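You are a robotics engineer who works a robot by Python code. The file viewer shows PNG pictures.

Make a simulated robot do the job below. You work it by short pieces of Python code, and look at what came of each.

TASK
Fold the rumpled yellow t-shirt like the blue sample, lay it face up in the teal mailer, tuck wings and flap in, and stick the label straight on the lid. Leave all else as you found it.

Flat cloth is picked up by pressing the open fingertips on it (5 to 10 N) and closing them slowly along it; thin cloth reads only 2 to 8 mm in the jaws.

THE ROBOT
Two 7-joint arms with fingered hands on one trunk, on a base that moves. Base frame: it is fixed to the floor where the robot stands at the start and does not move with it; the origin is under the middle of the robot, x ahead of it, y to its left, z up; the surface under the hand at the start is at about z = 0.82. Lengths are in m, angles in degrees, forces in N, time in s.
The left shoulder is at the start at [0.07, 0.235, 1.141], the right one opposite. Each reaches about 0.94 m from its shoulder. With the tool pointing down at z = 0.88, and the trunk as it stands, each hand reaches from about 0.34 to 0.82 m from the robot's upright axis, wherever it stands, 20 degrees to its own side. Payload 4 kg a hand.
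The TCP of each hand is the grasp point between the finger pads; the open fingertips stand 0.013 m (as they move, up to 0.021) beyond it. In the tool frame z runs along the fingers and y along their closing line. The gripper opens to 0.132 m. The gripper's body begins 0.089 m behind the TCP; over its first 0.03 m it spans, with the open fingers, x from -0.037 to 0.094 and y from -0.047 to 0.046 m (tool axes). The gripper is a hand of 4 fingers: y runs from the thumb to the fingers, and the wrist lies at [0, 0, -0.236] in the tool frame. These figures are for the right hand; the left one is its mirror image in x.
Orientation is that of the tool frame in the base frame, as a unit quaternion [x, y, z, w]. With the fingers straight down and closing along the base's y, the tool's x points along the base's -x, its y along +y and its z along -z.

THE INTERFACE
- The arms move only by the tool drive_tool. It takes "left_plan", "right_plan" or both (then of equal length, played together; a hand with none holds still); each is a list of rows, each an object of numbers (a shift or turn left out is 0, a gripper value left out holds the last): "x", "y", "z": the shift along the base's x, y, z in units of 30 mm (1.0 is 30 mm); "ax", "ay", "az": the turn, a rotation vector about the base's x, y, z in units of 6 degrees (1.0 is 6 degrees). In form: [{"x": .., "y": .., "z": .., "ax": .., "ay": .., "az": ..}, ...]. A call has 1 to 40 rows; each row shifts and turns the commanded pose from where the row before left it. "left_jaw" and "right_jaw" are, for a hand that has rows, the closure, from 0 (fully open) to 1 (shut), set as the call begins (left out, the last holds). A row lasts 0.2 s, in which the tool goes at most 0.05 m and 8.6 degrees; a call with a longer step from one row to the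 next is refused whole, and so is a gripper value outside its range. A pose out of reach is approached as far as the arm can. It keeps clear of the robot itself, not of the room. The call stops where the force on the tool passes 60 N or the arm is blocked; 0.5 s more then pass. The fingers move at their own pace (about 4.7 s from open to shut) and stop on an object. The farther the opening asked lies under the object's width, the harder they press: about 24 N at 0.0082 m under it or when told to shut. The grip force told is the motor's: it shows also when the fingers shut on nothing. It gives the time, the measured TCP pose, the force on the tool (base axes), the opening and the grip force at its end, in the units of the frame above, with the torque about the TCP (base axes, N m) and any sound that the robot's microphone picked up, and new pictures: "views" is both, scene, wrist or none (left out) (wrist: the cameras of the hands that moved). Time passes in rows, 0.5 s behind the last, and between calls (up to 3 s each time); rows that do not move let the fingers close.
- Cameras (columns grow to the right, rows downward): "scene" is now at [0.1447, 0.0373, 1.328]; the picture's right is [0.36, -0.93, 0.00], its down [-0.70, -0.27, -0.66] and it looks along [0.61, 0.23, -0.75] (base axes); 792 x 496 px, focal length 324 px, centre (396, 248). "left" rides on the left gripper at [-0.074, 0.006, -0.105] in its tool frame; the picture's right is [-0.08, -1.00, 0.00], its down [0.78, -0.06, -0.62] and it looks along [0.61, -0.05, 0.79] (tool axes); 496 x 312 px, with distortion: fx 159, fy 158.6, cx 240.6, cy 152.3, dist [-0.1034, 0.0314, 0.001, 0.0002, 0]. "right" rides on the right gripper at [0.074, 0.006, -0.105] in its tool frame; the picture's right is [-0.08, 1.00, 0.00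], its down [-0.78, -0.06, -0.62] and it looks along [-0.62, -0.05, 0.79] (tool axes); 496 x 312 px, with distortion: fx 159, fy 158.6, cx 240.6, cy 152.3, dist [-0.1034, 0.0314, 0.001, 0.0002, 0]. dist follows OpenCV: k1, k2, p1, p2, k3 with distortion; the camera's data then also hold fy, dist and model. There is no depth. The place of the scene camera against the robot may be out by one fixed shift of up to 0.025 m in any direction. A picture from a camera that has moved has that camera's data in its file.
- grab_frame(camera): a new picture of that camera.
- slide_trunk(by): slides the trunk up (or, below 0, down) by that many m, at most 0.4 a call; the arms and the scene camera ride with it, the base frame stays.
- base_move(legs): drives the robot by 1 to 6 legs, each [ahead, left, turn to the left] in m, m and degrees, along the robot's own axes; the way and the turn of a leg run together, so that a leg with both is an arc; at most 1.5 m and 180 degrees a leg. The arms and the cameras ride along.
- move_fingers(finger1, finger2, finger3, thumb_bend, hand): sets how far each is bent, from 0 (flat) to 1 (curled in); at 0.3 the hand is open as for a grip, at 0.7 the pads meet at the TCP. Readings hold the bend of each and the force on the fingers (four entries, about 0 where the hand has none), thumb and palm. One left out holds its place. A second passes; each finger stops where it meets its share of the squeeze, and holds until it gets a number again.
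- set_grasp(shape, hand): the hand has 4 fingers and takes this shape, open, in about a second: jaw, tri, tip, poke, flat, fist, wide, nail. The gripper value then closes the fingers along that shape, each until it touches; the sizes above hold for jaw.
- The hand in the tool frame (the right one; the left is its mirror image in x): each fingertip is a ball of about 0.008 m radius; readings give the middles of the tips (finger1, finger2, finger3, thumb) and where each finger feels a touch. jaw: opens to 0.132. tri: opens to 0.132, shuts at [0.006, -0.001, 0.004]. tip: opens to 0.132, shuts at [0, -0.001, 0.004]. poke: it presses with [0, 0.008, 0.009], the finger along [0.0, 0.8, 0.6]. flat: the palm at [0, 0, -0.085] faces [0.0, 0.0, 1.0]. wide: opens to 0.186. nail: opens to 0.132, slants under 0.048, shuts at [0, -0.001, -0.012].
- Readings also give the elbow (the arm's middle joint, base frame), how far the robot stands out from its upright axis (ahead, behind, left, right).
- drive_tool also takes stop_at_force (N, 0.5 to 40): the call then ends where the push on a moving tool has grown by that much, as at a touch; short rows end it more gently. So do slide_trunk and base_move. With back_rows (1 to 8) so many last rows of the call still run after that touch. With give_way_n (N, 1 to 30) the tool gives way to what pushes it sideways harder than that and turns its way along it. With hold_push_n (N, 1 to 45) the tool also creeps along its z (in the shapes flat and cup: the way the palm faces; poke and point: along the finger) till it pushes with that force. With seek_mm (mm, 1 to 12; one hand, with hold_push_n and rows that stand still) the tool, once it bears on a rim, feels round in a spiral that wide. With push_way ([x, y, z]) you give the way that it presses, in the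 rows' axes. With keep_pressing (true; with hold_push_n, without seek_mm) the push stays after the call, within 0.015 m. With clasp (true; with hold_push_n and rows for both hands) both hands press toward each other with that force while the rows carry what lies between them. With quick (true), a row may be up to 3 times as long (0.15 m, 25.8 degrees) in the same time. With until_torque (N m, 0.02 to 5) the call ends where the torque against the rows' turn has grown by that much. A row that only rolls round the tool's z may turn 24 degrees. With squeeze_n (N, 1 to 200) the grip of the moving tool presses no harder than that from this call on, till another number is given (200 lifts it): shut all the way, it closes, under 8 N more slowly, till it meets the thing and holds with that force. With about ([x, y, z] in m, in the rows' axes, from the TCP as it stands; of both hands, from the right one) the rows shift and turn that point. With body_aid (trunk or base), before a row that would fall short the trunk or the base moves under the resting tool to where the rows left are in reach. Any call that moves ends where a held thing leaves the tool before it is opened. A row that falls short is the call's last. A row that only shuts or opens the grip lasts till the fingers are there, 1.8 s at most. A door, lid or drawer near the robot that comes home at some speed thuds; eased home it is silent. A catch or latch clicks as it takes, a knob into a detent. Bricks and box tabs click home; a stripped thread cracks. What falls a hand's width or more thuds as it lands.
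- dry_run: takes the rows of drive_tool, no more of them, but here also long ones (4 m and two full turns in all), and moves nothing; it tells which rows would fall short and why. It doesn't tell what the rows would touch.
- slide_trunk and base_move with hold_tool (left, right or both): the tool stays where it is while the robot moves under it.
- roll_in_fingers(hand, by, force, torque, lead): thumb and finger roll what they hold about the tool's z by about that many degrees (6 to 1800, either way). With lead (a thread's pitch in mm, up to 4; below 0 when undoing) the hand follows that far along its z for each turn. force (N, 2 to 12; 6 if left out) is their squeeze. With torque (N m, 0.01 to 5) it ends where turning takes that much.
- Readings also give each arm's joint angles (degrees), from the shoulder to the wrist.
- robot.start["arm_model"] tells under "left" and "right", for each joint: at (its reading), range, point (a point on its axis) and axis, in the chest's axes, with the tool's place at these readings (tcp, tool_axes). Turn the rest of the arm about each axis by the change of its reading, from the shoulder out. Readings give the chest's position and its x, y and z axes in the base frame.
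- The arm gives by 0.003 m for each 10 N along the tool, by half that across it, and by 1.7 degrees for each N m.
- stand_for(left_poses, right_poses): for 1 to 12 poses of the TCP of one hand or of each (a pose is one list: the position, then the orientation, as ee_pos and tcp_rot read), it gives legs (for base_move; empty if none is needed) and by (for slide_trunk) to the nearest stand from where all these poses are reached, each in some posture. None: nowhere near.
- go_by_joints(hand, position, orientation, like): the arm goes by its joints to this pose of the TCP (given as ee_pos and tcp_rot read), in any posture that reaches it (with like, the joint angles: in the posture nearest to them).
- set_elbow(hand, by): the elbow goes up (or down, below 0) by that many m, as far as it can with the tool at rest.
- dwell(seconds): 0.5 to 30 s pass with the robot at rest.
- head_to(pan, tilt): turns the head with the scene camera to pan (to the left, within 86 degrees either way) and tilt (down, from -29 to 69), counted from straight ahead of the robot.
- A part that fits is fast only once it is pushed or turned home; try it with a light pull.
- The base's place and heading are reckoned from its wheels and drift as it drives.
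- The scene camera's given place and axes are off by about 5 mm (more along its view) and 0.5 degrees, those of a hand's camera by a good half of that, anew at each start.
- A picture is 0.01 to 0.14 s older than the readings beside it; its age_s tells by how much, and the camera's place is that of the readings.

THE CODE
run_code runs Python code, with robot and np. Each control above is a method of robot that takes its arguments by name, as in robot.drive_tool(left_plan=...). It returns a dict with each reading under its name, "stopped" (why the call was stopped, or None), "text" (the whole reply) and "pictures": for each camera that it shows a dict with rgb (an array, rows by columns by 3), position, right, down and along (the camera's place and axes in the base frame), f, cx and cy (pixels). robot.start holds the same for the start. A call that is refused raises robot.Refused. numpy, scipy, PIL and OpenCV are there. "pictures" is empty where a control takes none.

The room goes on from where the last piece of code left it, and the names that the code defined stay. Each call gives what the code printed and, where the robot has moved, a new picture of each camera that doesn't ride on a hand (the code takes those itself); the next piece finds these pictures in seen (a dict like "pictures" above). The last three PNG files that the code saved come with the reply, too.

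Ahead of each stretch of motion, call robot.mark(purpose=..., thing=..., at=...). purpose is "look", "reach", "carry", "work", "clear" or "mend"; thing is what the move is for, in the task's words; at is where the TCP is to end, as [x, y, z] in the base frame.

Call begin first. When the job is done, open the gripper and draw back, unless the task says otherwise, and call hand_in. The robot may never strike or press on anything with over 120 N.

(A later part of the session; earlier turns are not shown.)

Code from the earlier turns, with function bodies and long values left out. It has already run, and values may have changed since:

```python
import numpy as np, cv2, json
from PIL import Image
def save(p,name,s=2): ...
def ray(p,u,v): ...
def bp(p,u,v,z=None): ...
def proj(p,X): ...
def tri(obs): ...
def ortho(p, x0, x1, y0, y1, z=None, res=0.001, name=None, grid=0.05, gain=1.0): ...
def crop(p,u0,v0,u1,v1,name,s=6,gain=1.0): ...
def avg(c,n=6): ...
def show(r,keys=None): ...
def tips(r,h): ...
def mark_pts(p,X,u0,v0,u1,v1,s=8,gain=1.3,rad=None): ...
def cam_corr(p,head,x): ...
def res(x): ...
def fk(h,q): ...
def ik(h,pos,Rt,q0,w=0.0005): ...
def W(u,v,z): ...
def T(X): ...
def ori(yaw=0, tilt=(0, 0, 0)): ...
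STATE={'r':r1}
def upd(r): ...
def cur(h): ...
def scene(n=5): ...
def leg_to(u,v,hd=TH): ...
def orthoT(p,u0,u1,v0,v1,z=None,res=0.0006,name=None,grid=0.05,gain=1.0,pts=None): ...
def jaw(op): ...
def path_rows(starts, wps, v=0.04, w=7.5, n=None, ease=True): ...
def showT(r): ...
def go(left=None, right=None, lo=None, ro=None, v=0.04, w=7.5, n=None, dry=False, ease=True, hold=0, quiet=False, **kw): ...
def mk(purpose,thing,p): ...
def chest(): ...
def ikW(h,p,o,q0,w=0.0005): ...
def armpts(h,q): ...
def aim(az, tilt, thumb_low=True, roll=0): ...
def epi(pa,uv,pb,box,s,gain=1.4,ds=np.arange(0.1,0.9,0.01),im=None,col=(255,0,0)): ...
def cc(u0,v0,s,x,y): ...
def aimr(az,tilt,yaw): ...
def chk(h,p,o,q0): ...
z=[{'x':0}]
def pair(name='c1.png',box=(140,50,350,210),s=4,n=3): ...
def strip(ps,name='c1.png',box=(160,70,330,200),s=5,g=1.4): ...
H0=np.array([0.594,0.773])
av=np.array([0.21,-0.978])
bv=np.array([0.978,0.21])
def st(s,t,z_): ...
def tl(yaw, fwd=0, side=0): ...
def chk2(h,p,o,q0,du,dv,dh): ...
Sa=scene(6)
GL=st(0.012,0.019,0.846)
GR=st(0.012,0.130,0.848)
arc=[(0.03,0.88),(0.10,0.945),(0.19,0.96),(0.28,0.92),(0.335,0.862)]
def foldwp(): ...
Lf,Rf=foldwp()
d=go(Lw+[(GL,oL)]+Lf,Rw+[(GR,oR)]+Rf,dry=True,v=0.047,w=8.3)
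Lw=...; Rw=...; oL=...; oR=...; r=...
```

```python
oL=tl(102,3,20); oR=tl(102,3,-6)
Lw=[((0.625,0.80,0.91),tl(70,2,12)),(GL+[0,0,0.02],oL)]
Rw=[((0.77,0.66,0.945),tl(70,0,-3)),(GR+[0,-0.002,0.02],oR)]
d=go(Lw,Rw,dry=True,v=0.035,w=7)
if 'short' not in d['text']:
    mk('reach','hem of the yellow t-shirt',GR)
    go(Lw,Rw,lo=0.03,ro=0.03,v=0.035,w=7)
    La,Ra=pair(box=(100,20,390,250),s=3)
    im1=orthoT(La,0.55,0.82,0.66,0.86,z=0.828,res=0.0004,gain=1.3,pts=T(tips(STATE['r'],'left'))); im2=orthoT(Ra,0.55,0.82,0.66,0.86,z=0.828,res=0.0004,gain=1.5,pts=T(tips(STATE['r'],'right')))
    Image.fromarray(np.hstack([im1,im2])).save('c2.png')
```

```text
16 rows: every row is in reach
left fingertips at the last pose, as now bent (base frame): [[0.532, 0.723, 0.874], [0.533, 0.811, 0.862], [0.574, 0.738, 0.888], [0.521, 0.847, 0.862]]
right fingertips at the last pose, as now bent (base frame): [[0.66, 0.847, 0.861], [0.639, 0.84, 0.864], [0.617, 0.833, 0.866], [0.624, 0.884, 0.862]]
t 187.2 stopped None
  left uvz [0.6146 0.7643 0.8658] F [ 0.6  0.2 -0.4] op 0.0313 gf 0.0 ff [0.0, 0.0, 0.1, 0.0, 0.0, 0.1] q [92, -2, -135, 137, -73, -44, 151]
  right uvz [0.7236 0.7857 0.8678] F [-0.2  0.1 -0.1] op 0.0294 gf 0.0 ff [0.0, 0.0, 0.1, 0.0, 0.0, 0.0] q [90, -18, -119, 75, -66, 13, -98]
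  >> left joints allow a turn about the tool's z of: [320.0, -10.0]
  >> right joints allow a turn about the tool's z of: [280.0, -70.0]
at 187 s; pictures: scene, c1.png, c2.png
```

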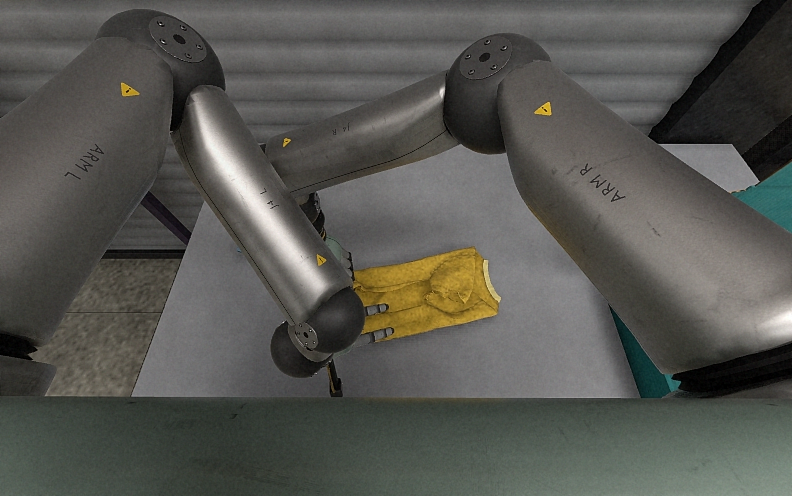

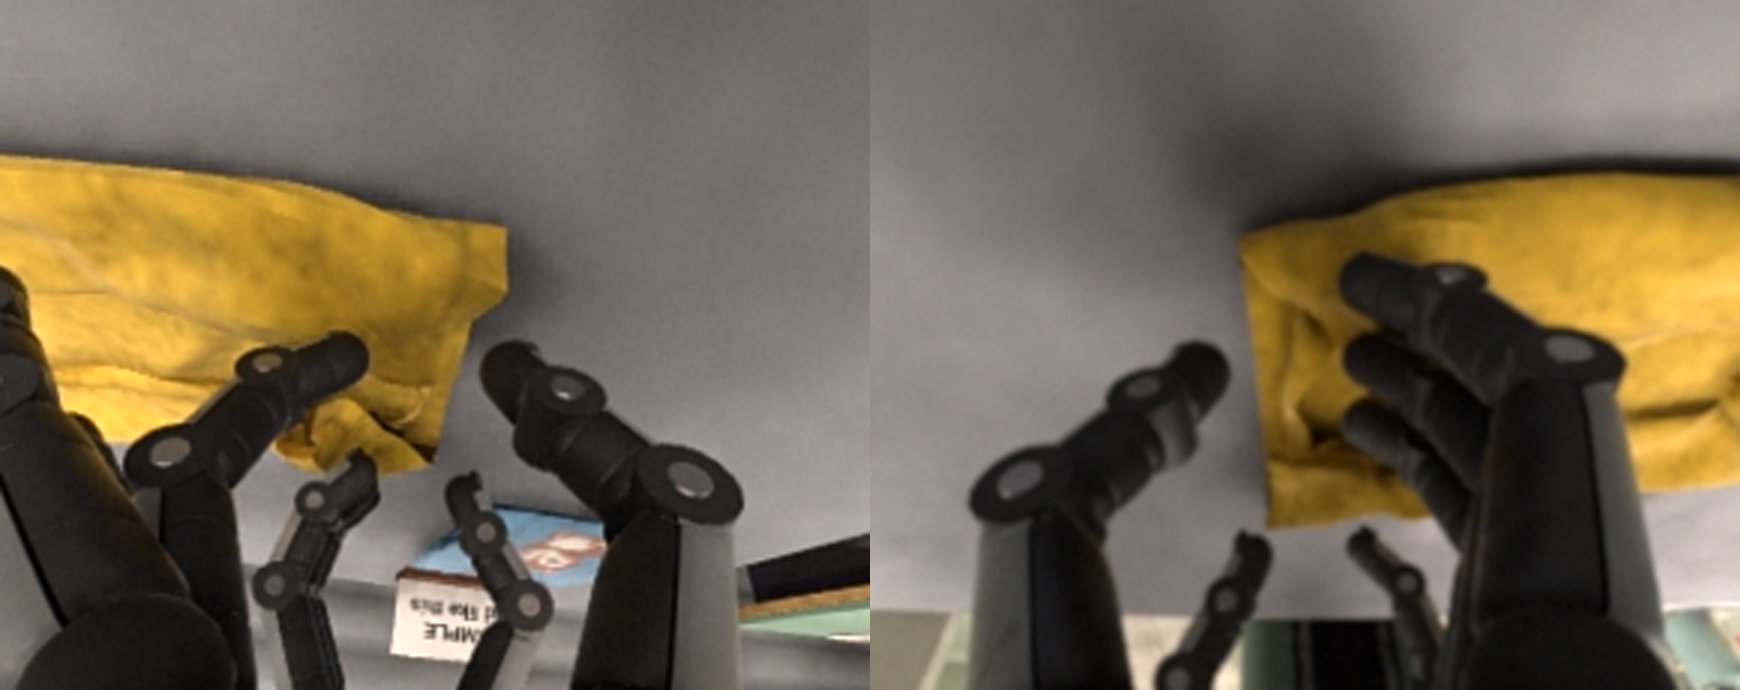

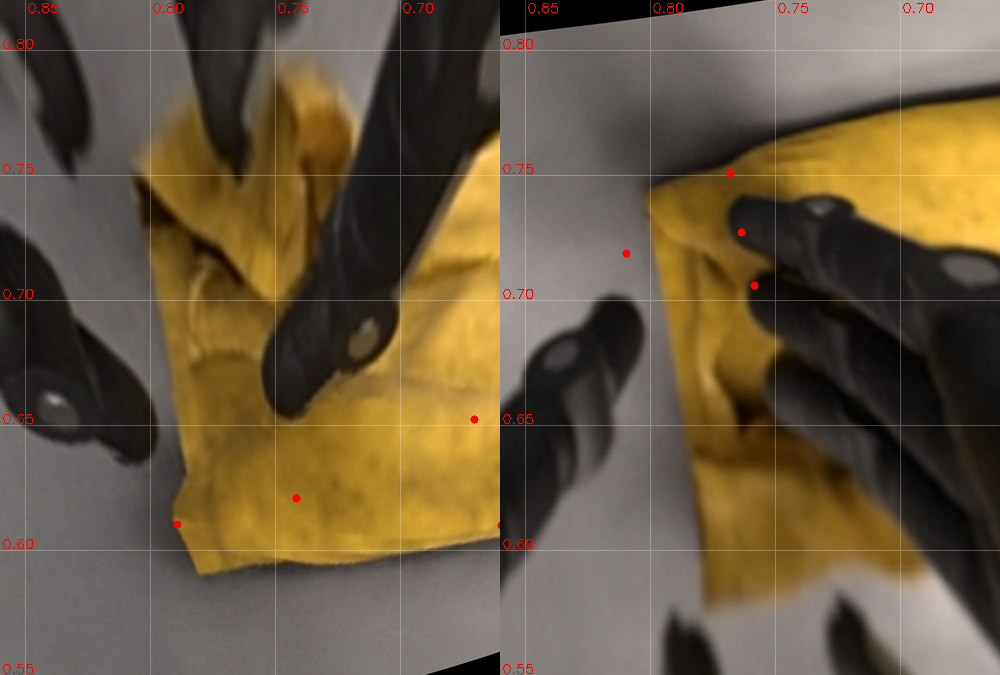

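```python
oL=tl(102,6,20); oR=tl(102,7,-6)
GL=np.array([0.6135,0.776,0.841]); GR=np.array([0.7245,0.788,0.845])
mk('reach','hem of the yellow t-shirt',GR)
go([(GL,oL)],[(GR,oR)],v=0.012,quiet=True)
r=upd(robot.drive_tool(left_plan=z*4,right_plan=z*4,hold_push_n=8)); showT(r)
print(T(tips(r,'left')),T(tips(r,'right')))
pair();
```

```text
t 190.0 stopped None
  left uvz [0.6152 0.7767 0.8369] F [-2.1  1.5 10.9] op 0.03 gf 0.0 ff [0.0, 0.1, 0.0, 0.1, 9.7, 0.0] q [88, 2, -142, 134, -64, -53, 141]
  right uvz [0.7242 0.7885 0.8409] F [0.5 0.9 7.9] op 0.0302 gf 0.0 ff [0.1, 0.1, 0.0, 0.0, 7.1, 0.0] q [85, -23, -121, 66, -70, 12, -102]
  >> left joints allow a turn about the tool's z of: [310.0, 0.0]
  >> right joints allow a turn about the tool's z of: [280.0, 0.0]
[[0.6097 0.6725 0.8508]
 [0.6213 0.7549 0.8333]
 [0.6518 0.6835 0.865 ]
 [0.6116 0.8005 0.8312]] [[0.7514 0.7703 0.8368]
 [0.728  0.7661 0.8388]
 [0.7065 0.7609 0.8413]
 [0.7182 0.8113 0.8357]]
at 190 s; pictures: scene, c1.png
```

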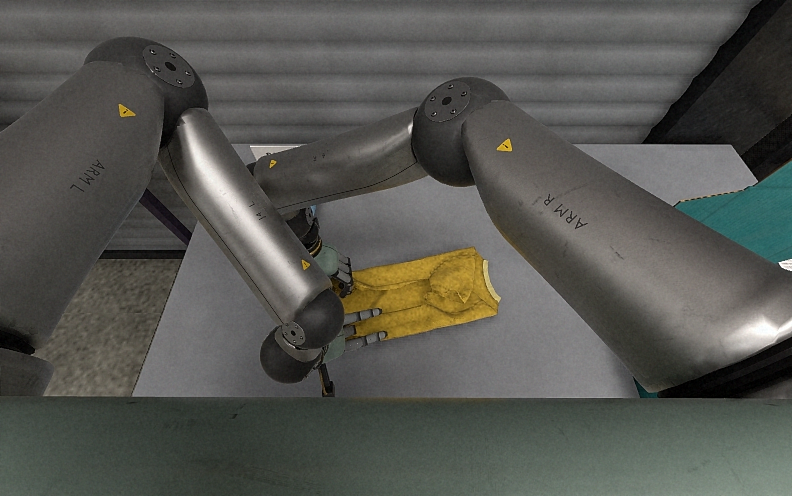

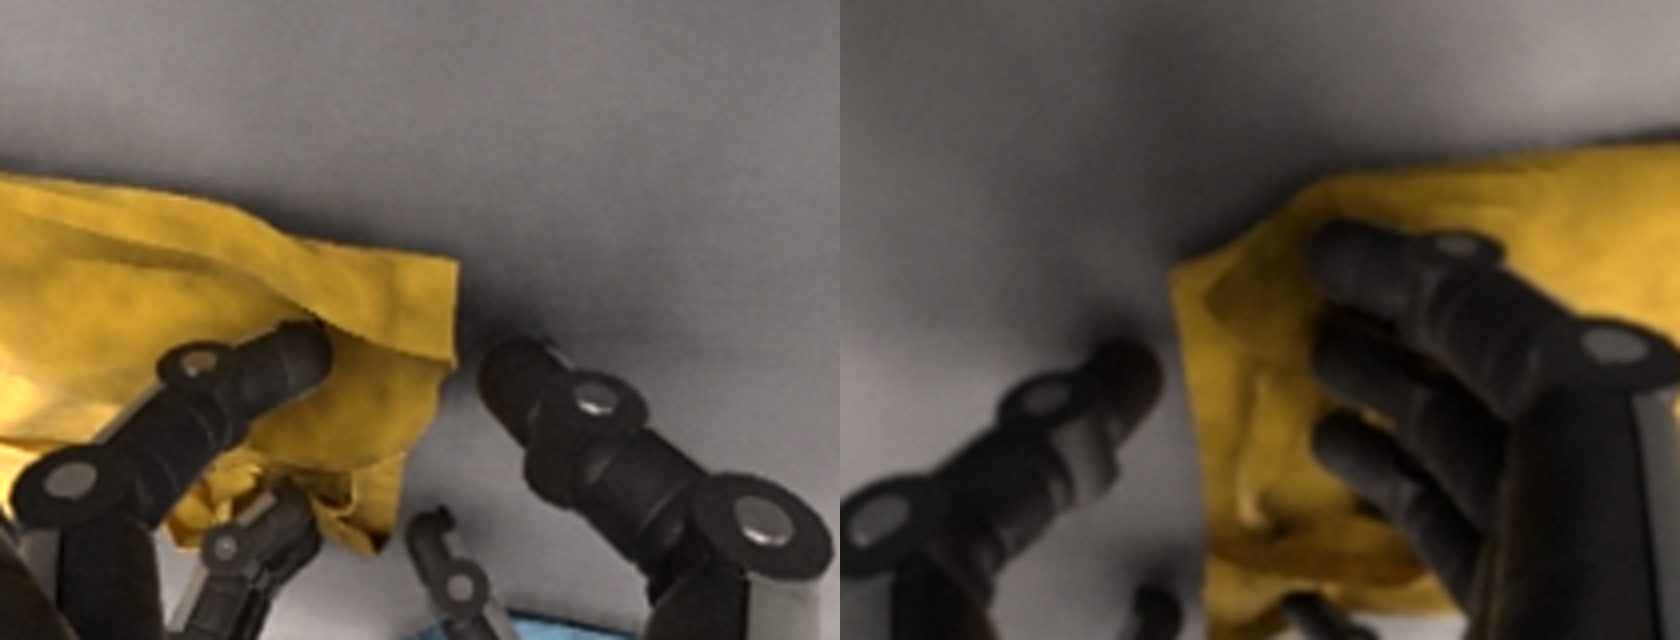

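```python
mk('work','hem of the yellow t-shirt',GR)
r=go([(None,tl(102,3,20))],[(None,tl(102,3,-6))],n=2,hold=7,lo=0.0,ro=0.0,hold_push_n=8)
print(r['left_fingertips'],r['right_fingertips'])
pair('c2.png');
Lw=[(st(0.008,0.02,0.875),tl(102,3,20))]; Rw=[(st(0.012,0.131,0.878),tl(102,1,-7))]
d=go(Lw,Rw,dry=True,v=0.012)
if 'short' not in d['text']:
    r=go(Lw,Rw,v=0.012); print(r['left_fingertips'],r['right_fingertips'])
    pair(box=(120,20,370,230));
```

```text
t 192.3 stopped None
  left uvz [0.6155 0.7761 0.8361] F [-0.7  1.6  8.4] op 0.0 gf 24.3 ff [0.0, 0.0, 0.0, 0.1, 3.4, 0.0] q [88, 0, -140, 133, -67, -49, 145]
  right uvz [0.7249 0.7869 0.8412] F [-0.4 -0.1  7.5] op 0.0 gf 24.1 ff [0.1, 0.0, 0.0, 0.0, 0.1, 0.0] q [85, -19, -119, 70, -67, 10, -101]
  >> left joints allow a turn about the tool's z of: [320.0, -20.0]
  >> right joints allow a turn about the tool's z of: [280.0, -30.0]
[[-0.0231, 0.0979, -0.0077], [0.0003, 0.0104, 0.0039], [0.0229, 0.0975, -0.0084], [-0.0006, -0.0064, 0.0038]] [[0.0228, -0.0013, 0.0033], [0.0003, 0.0084, 0.0052], [-0.0237, -0.006, 0.0022], [-0.0006, -0.0067, 0.0025]]
6 rows: every row is in reach
left fingertips at the last pose, as now bent (base frame): [[0.531, 0.751, 0.866], [0.531, 0.823, 0.869], [0.572, 0.764, 0.882], [0.526, 0.84, 0.869]]
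right fingertips at the last pose, as now bent (base frame): [[0.652, 0.879, 0.874], [0.635, 0.854, 0.869], [0.607, 0.869, 0.879], [0.633, 0.862, 0.878]]
t 195.1 stopped None
  left uvz [0.6158 0.769  0.873 ] F [ 0.2  0.6 -0.3] op 0.0 gf 11.5 ff [0.0, 0.1, 0.1, 0.0, 0.0, 0.1] q [92, -1, -135, 138, -74, -44, 152]
  right uvz [0.724  0.789  0.8755] F [-0.2  0.2 -0.4] op 0.0 gf 3.2 ff [0.0, 0.0, 0.0, 0.1, 0.0, 0.1] q [88, -16, -115, 75, -68, 11, -100]
  >> left joints allow a turn about the tool's z of: [320.0, -20.0]
  >> right joints allow a turn about the tool's z of: [280.0, -80.0]
[[-0.0234, 0.0772, 0.0035], [0.0001, 0.0096, 0.0053], [0.0228, 0.0767, 0.0032], [-0.0006, -0.0064, 0.0038]] [[0.0233, 0.0022, 0.0038], [-0.0009, 0.01, 0.0071], [-0.0229, 0.0014, 0.0039], [0.0001, -0.0036, 0.0025]]
at 195 s; pictures: scene, c2.png, c1.png
```

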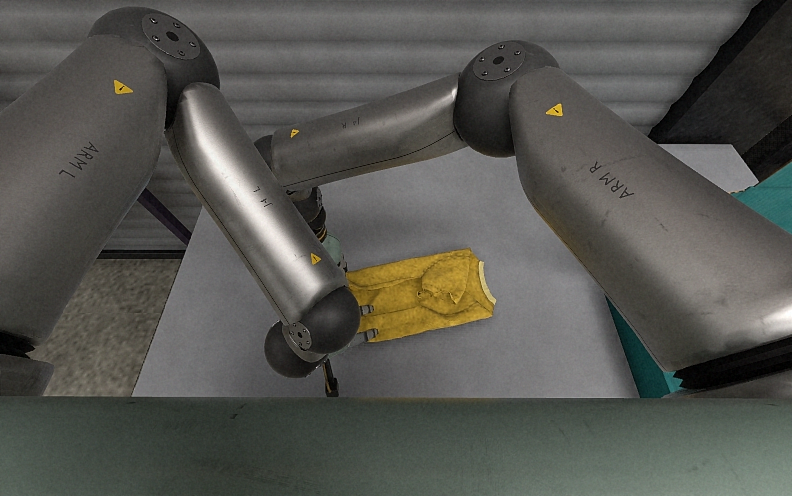

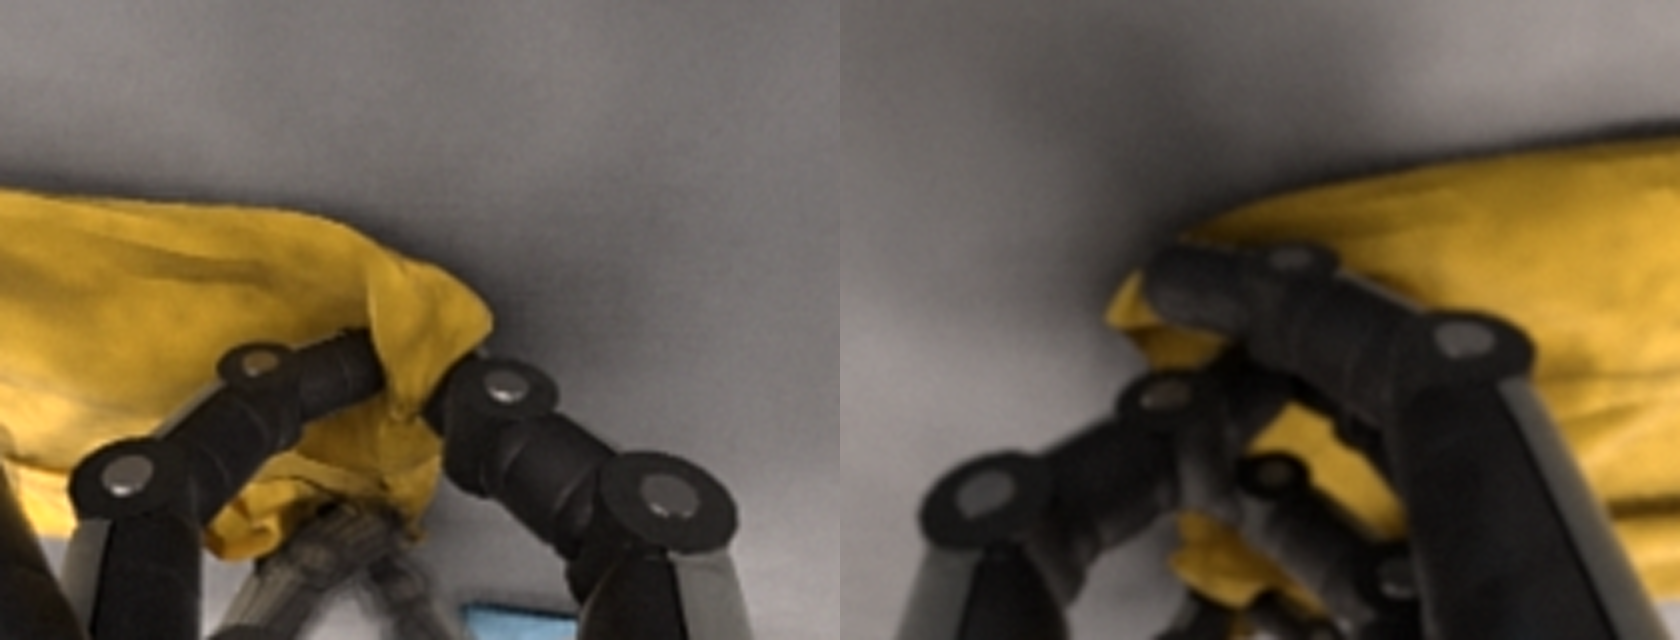

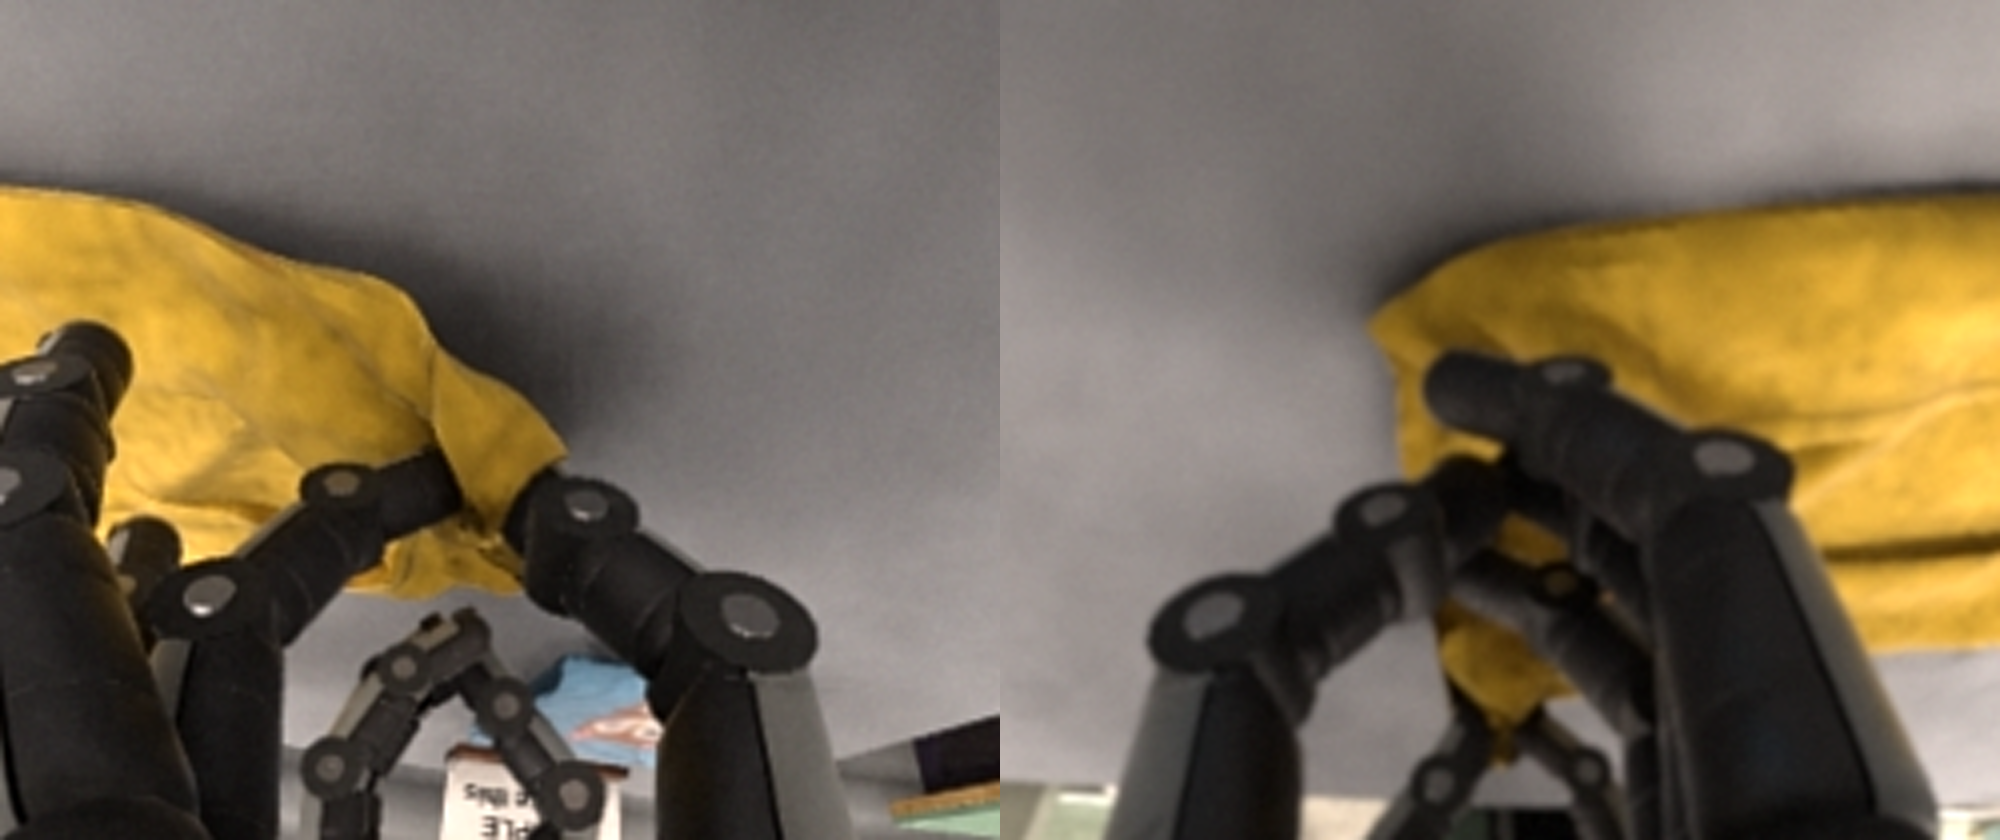

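```python
mk('mend','far hem corner of the yellow t-shirt',(0.727,0.79,0.842))
r=upd(robot.set_grasp(shape='tip',hand='right'))
r=upd(robot.drive_tool(right_plan=z*1,right_jaw=jaw(0.032)))
r=upd(robot.dwell(seconds=1.0)); showT(r)
La,Ra=pair(box=(120,20,370,230))
orthoT(Ra,0.62,0.82,0.68,0.86,z=0.829,res=0.0003,gain=1.5,pts=T(tips(STATE['r'],'right')),name='c2.png');
```

```text
t 199.6 stopped None
  left uvz [0.6158 0.7687 0.8727] F [ 0.2  0.6 -0.4] op 0.0 gf 10.3 ff [0.0, 0.1, 0.1, 0.0, 0.0, 0.0] q [92, -1, -135, 138, -74, -44, 152]
  right uvz [0.724  0.7886 0.8756] F [-0.1  0.1 -0.3] op 0.0321 gf 0.0 ff [0.1, 0.0, 0.0, 0.0, 0.1, 0.0] q [88, -16, -115, 75, -68, 11, -100]
at 200 s; pictures: scene, c1.png, c2.png
```

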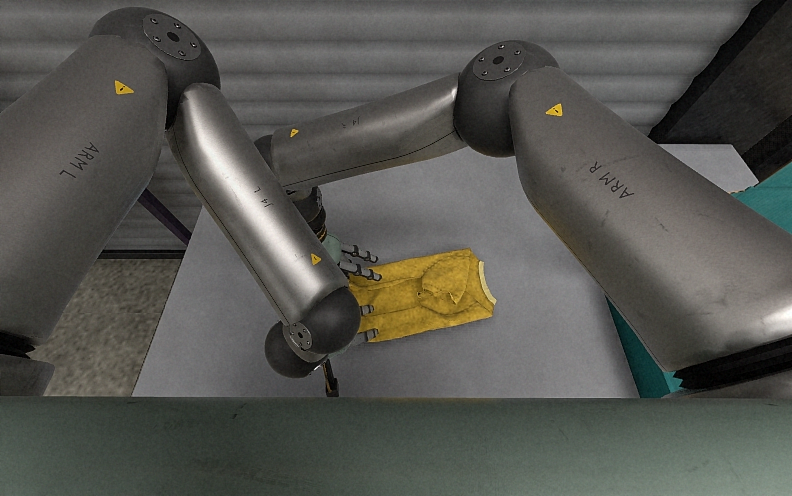

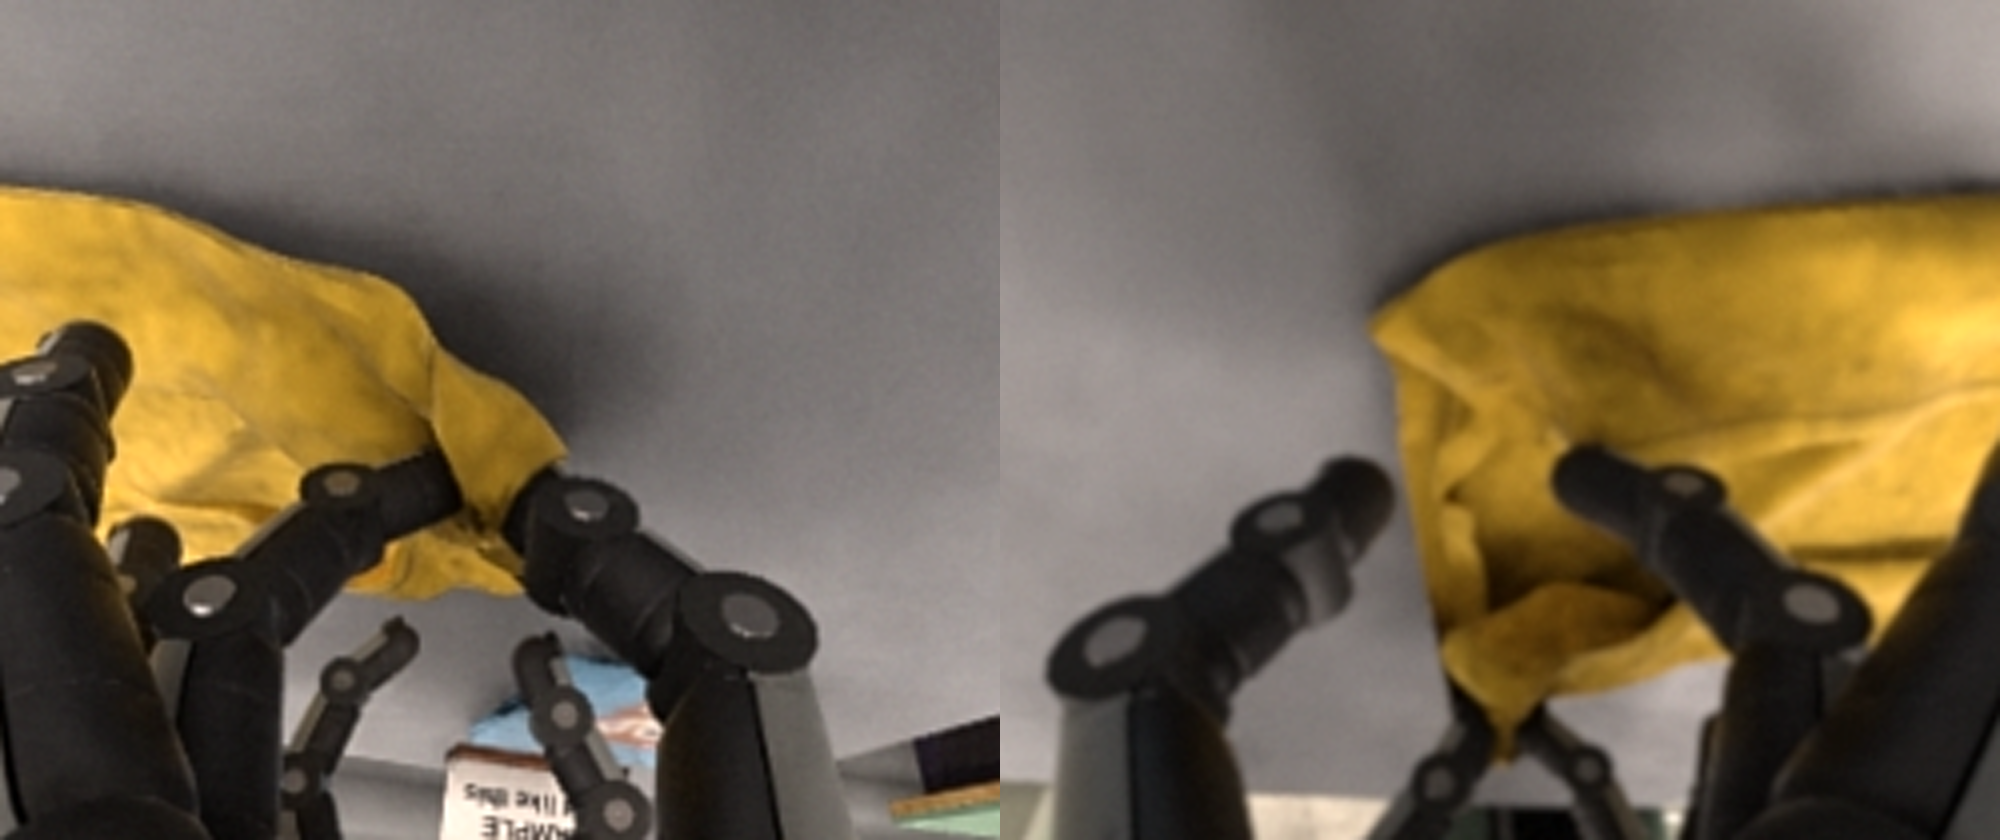

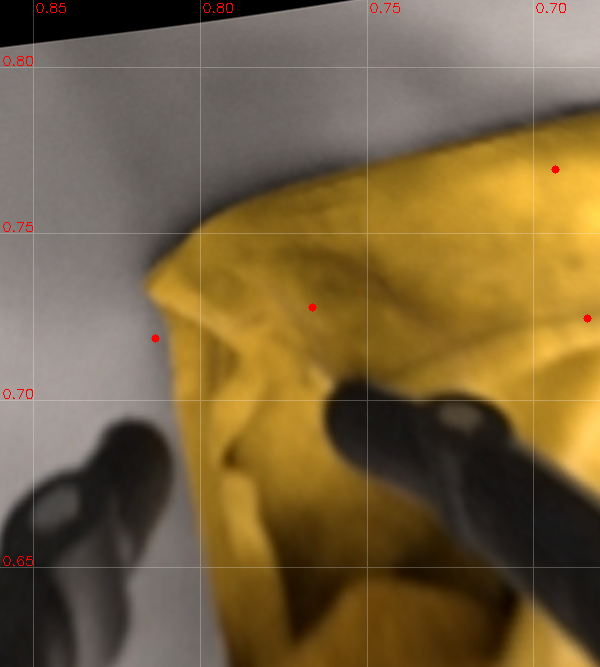

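```python
Rw=[((0.727,0.799,0.860),tl(102,4,-7)),((0.727,0.799,0.845),tl(102,4,-7))]
d=go(None,Rw,dry=True,v=0.012)
if 'short' not in d['text']:
    go(None,Rw,v=0.012,quiet=True)
    r=upd(robot.drive_tool(right_plan=z*4,hold_push_n=8)); showT(r); print(T(tips(r,'right')))
    R_a=avg('right',2)
    r=upd(robot.drive_tool(right_plan=z*9,hold_push_n=8,right_jaw=1.0)); showT(r); print(r['right_fingertips'])
    R_b=avg('right',2); strip([R_a,R_b],'c2.png')
    r=go(None,[((0.725,0.795,0.878),tl(102,2,-7))],v=0.012); print(r['right_fingertips'])
    pair(box=(120,20,370,230));
```

```text
5 rows: every row is in reach
right fingertips at the last pose, as now bent (base frame): [[0.69, 0.787, 0.862], [0.641, 0.853, 0.842], [0.646, 0.772, 0.866], [0.625, 0.9, 0.84]]
t 202.2 stopped None
  left uvz [0.6155 0.7689 0.8725] F [ 0.1  0.7 -0.4] op 0.0 gf 11.0 ff [0.1, 0.1, 0.0, 0.0, 0.0, 0.0] q [92, -1, -135, 138, -74, -44, 152]
  right uvz [0.7263 0.7992 0.8397] F [-0.5  1.1  8.4] op 0.0332 gf 0.0 ff [0.0, 0.1, 0.0, 0.1, 6.1, 0.1] q [84, -22, -120, 64, -68, 13, -103]
  >> right joints allow a turn about the tool's z of: [280.0, -70.0]
[[0.7714 0.7046 0.8564]
 [0.731  0.7756 0.8361]
 [0.7269 0.6952 0.8603]
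 [0.7207 0.8232 0.8352]]
t 206.4 stopped None
  left uvz [0.6156 0.7692 0.8726] F [-0.2 -0.3 -0.8] op 0.0 gf 10.8 ff [0.1, 0.0, 0.0, 0.1, 0.1, 0.0] q [92, -1, -135, 138, -74, -44, 152]
  right uvz [0.726  0.7985 0.8383] F [0.8 1.1 8.4] op 0.0011 gf 23.1 ff [0.1, 0.0, 0.0, 0.0, 1.0, 0.0] q [84, -22, -120, 64, -68, 13, -103]
  >> right joints allow a turn about the tool's z of: [280.0, -70.0]
[[0.0233, 0.0786, 0.0036], [-0.0008, 0.0089, 0.004], [-0.0224, 0.0781, 0.004], [0.0008, -0.0045, 0.0033]]
t 208.7 stopped None
  left uvz [0.6158 0.7692 0.8727] F [-0.1  0.4 -0.5] op 0.0 gf 10.8 ff [0.0, 0.0, 0.1, 0.1, 0.0, 0.0] q [92, -1, -135, 138, -74, -44, 152]
  right uvz [0.7253 0.7951 0.8755] F [-0.1  0.  -0.6] op 0.0 gf 11.2 ff [0.0, 0.0, 0.0, 0.1, 0.1, 0.0] q [88, -18, -116, 72, -69, 12, -101]
  >> right joints allow a turn about the tool's z of: [280.0, -80.0]
[[0.0233, 0.0786, 0.0036], [-0.0003, 0.0095, 0.0053], [-0.0232, 0.0771, 0.0033], [-0.0005, -0.0061, 0.0036]]
at 209 s; pictures: scene, c2.png, c1.png
```

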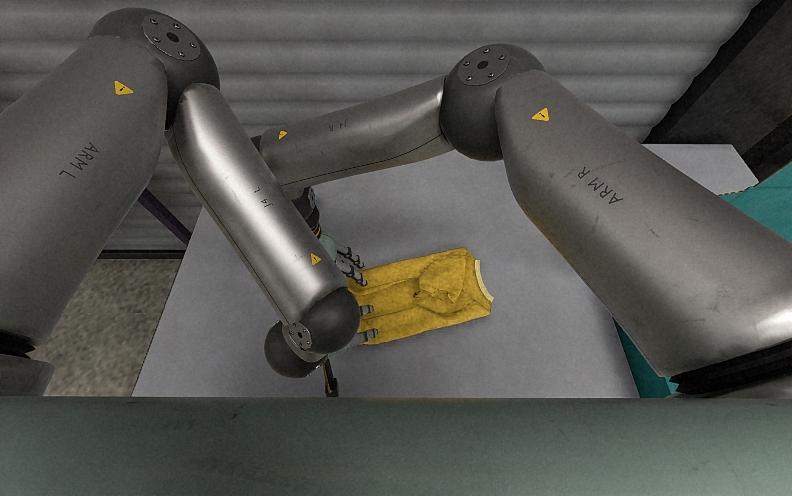

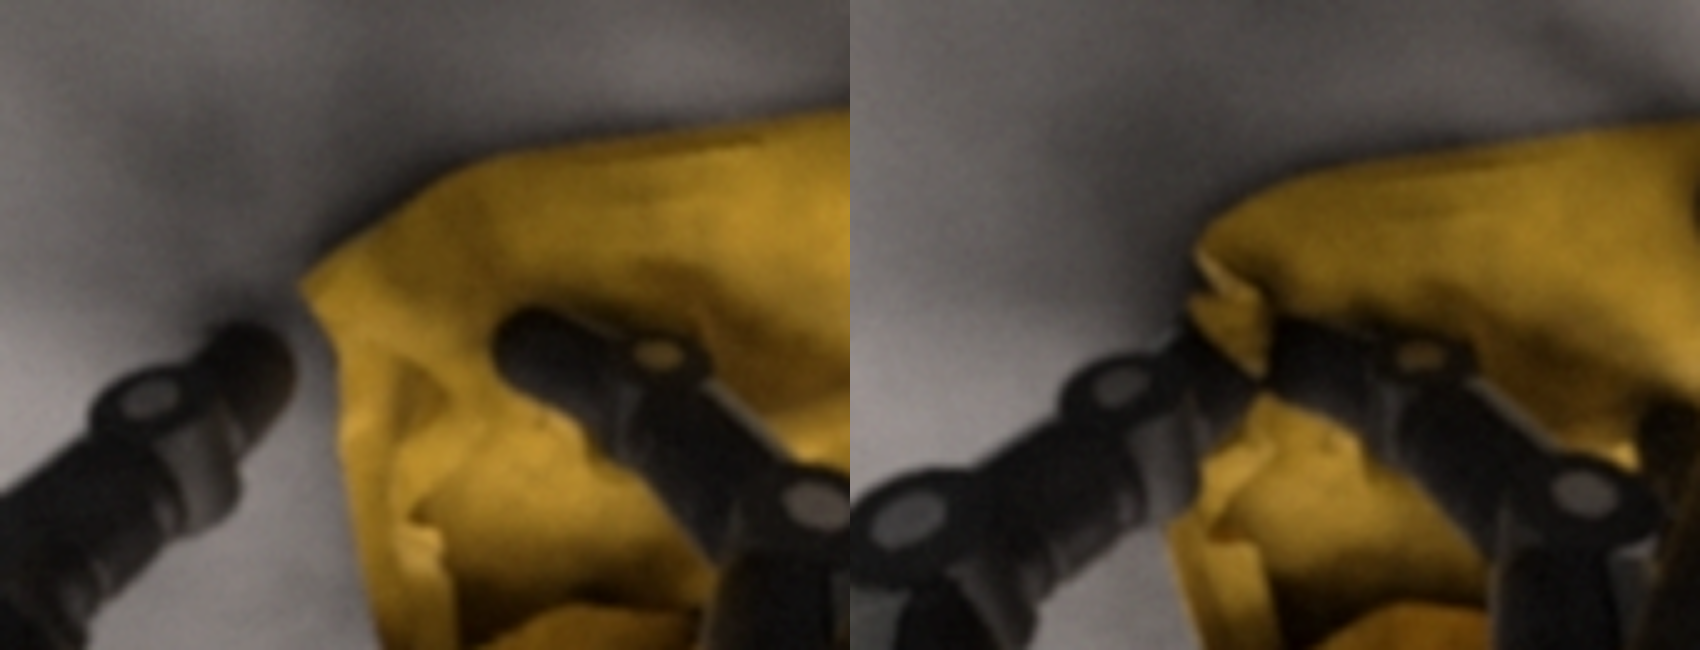

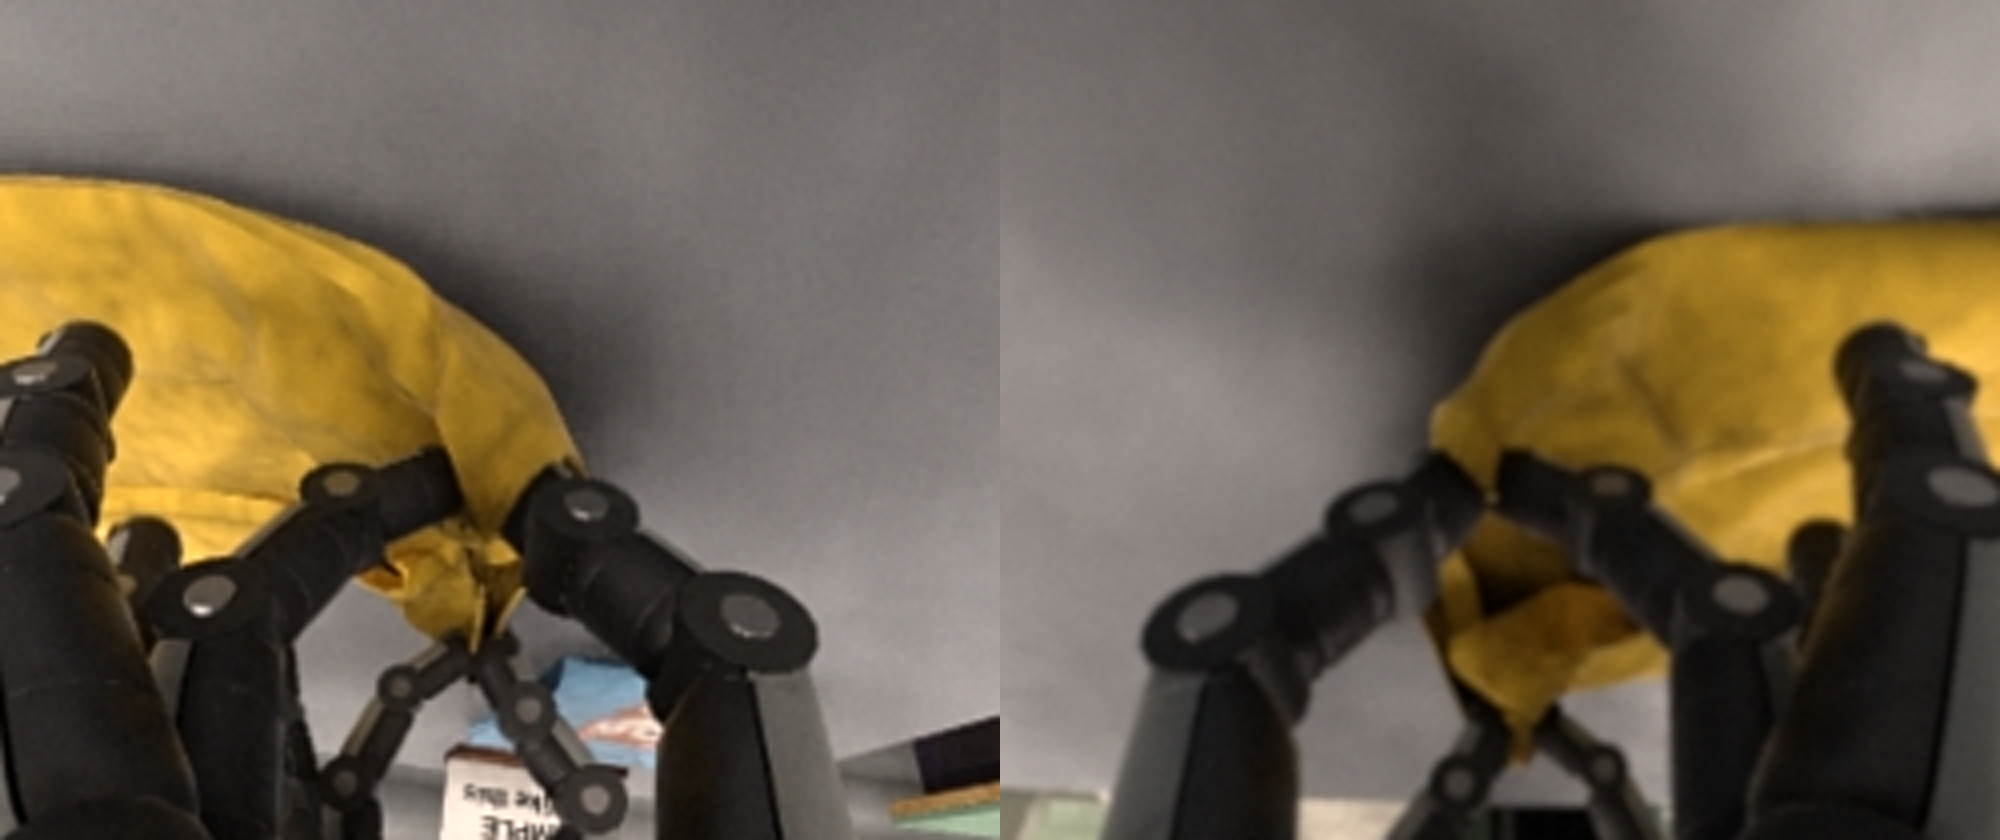

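```python
Sa=scene(6); orthoT(Sa,0.55,0.9,0.38,0.8,z=0.828,name='o.png',gain=1.2,res=0.0005)
pn=T(bp(Sa,490,314,0.828)); pf=T(bp(Sa,466,247.5,0.828)); print(pn,pf)
for p in (pn,pf,T(cur('left')[0]),T(cur('right')[0])): print((p[:2]-H0)@av,(p[:2]-H0)@bv)
```

```text
[0.6666 0.44   0.828 ] [0.8304 0.4764 0.828 ]
0.34093135974580774 0.0010675469507850314
0.3397296590507309 0.1689013503930958
0.008334260319872284 0.020487547151290843
0.005968426595674478 0.13310108075533617
at 209 s; pictures: o.png
```

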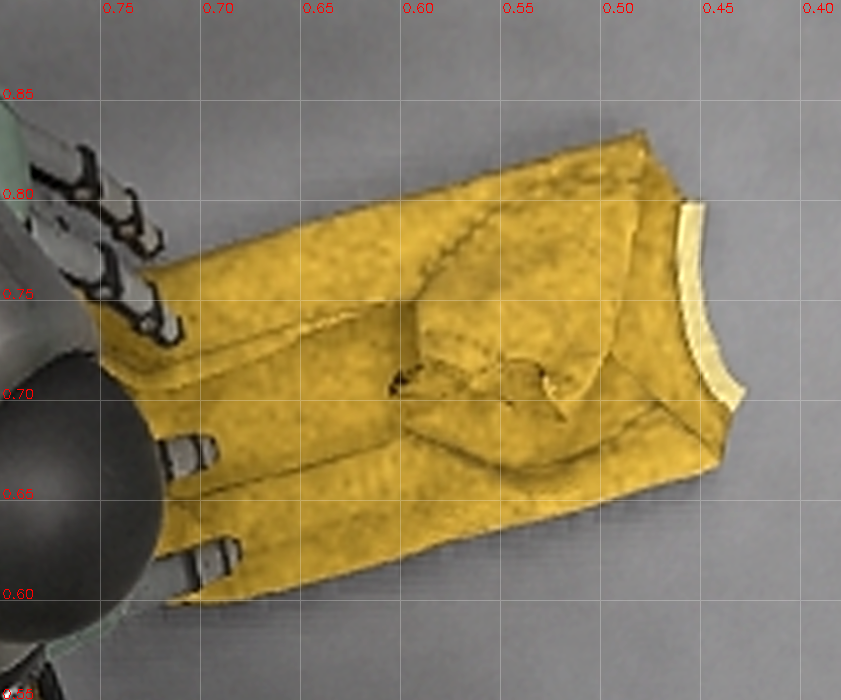

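```python
arc=[(0.04,0.915),(0.11,0.955),(0.19,0.96),(0.27,0.92),(0.320,0.862)]
Lf=[];Rf=[]
for i,(s_,z_) in enumerate(arc):
    f=(i+1)/len(arc)
    Lf.append((st(s_,0.0205+0.008*f,z_),tl(102,3+2*f,20-11*f))); Rf.append((st(s_,0.133+0.008*f,z_+0.003),tl(102,2-2*f,-7-9*f)))
d=go(Lf,Rf,dry=True,v=0.025)
if 'short' not in d['text']:
    mk('work','hem of the yellow t-shirt',Rf[-1][0])
    go(Lf,Rf,v=0.025)
    La,Ra=pair(box=(60,10,430,250),s=2)
    Sa=scene(6); orthoT(Sa,0.55,0.9,0.38,0.8,z=0.832,name='o.png',gain=1.2,res=0.0005)
    im1=orthoT(La,0.58,0.88,0.38,0.72,z=0.83,res=0.0005,gain=1.3); im2=orthoT(Ra,0.58,0.88,0.38,0.72,z=0.832,res=0.0005,gain=1.5)
    Image.fromarray(np.hstack([im1,im2])).save('c2.png')
```

```text
19 rows: every row is in reach
left fingertips at the last pose, as now bent (base frame): [[0.636, 0.459, 0.861], [0.637, 0.529, 0.858], [0.679, 0.473, 0.868], [0.632, 0.546, 0.857]]
right fingertips at the last pose, as now bent (base frame): [[0.784, 0.508, 0.854], [0.741, 0.566, 0.86], [0.741, 0.495, 0.867], [0.737, 0.581, 0.862]]
t 213.7 stopped None
  left uvz [0.6901 0.4654 0.8615] F [ 0.4  0.4 -0.6] op 0.0 gf 10.8 ff [0.0, 0.0, 0.0, 0.0, 0.1, 0.0] q [85, -22, -114, 83, -67, -13, 117]
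  right uvz [0.7989 0.4898 0.8645] F [-0.2  0.1 -0.1] op 0.0 gf 10.6 ff [0.0, 0.1, 0.0, 0.0, 0.0, 0.0] q [93, 20, -126, 85, -66, 18, -128]
  >> left joints allow a turn about the tool's z of: [290.0, -60.0]
  >> right joints allow a turn about the tool's z of: [310.0, -50.0]
at 214 s; pictures: scene, c1.png, o.png, c2.png
```

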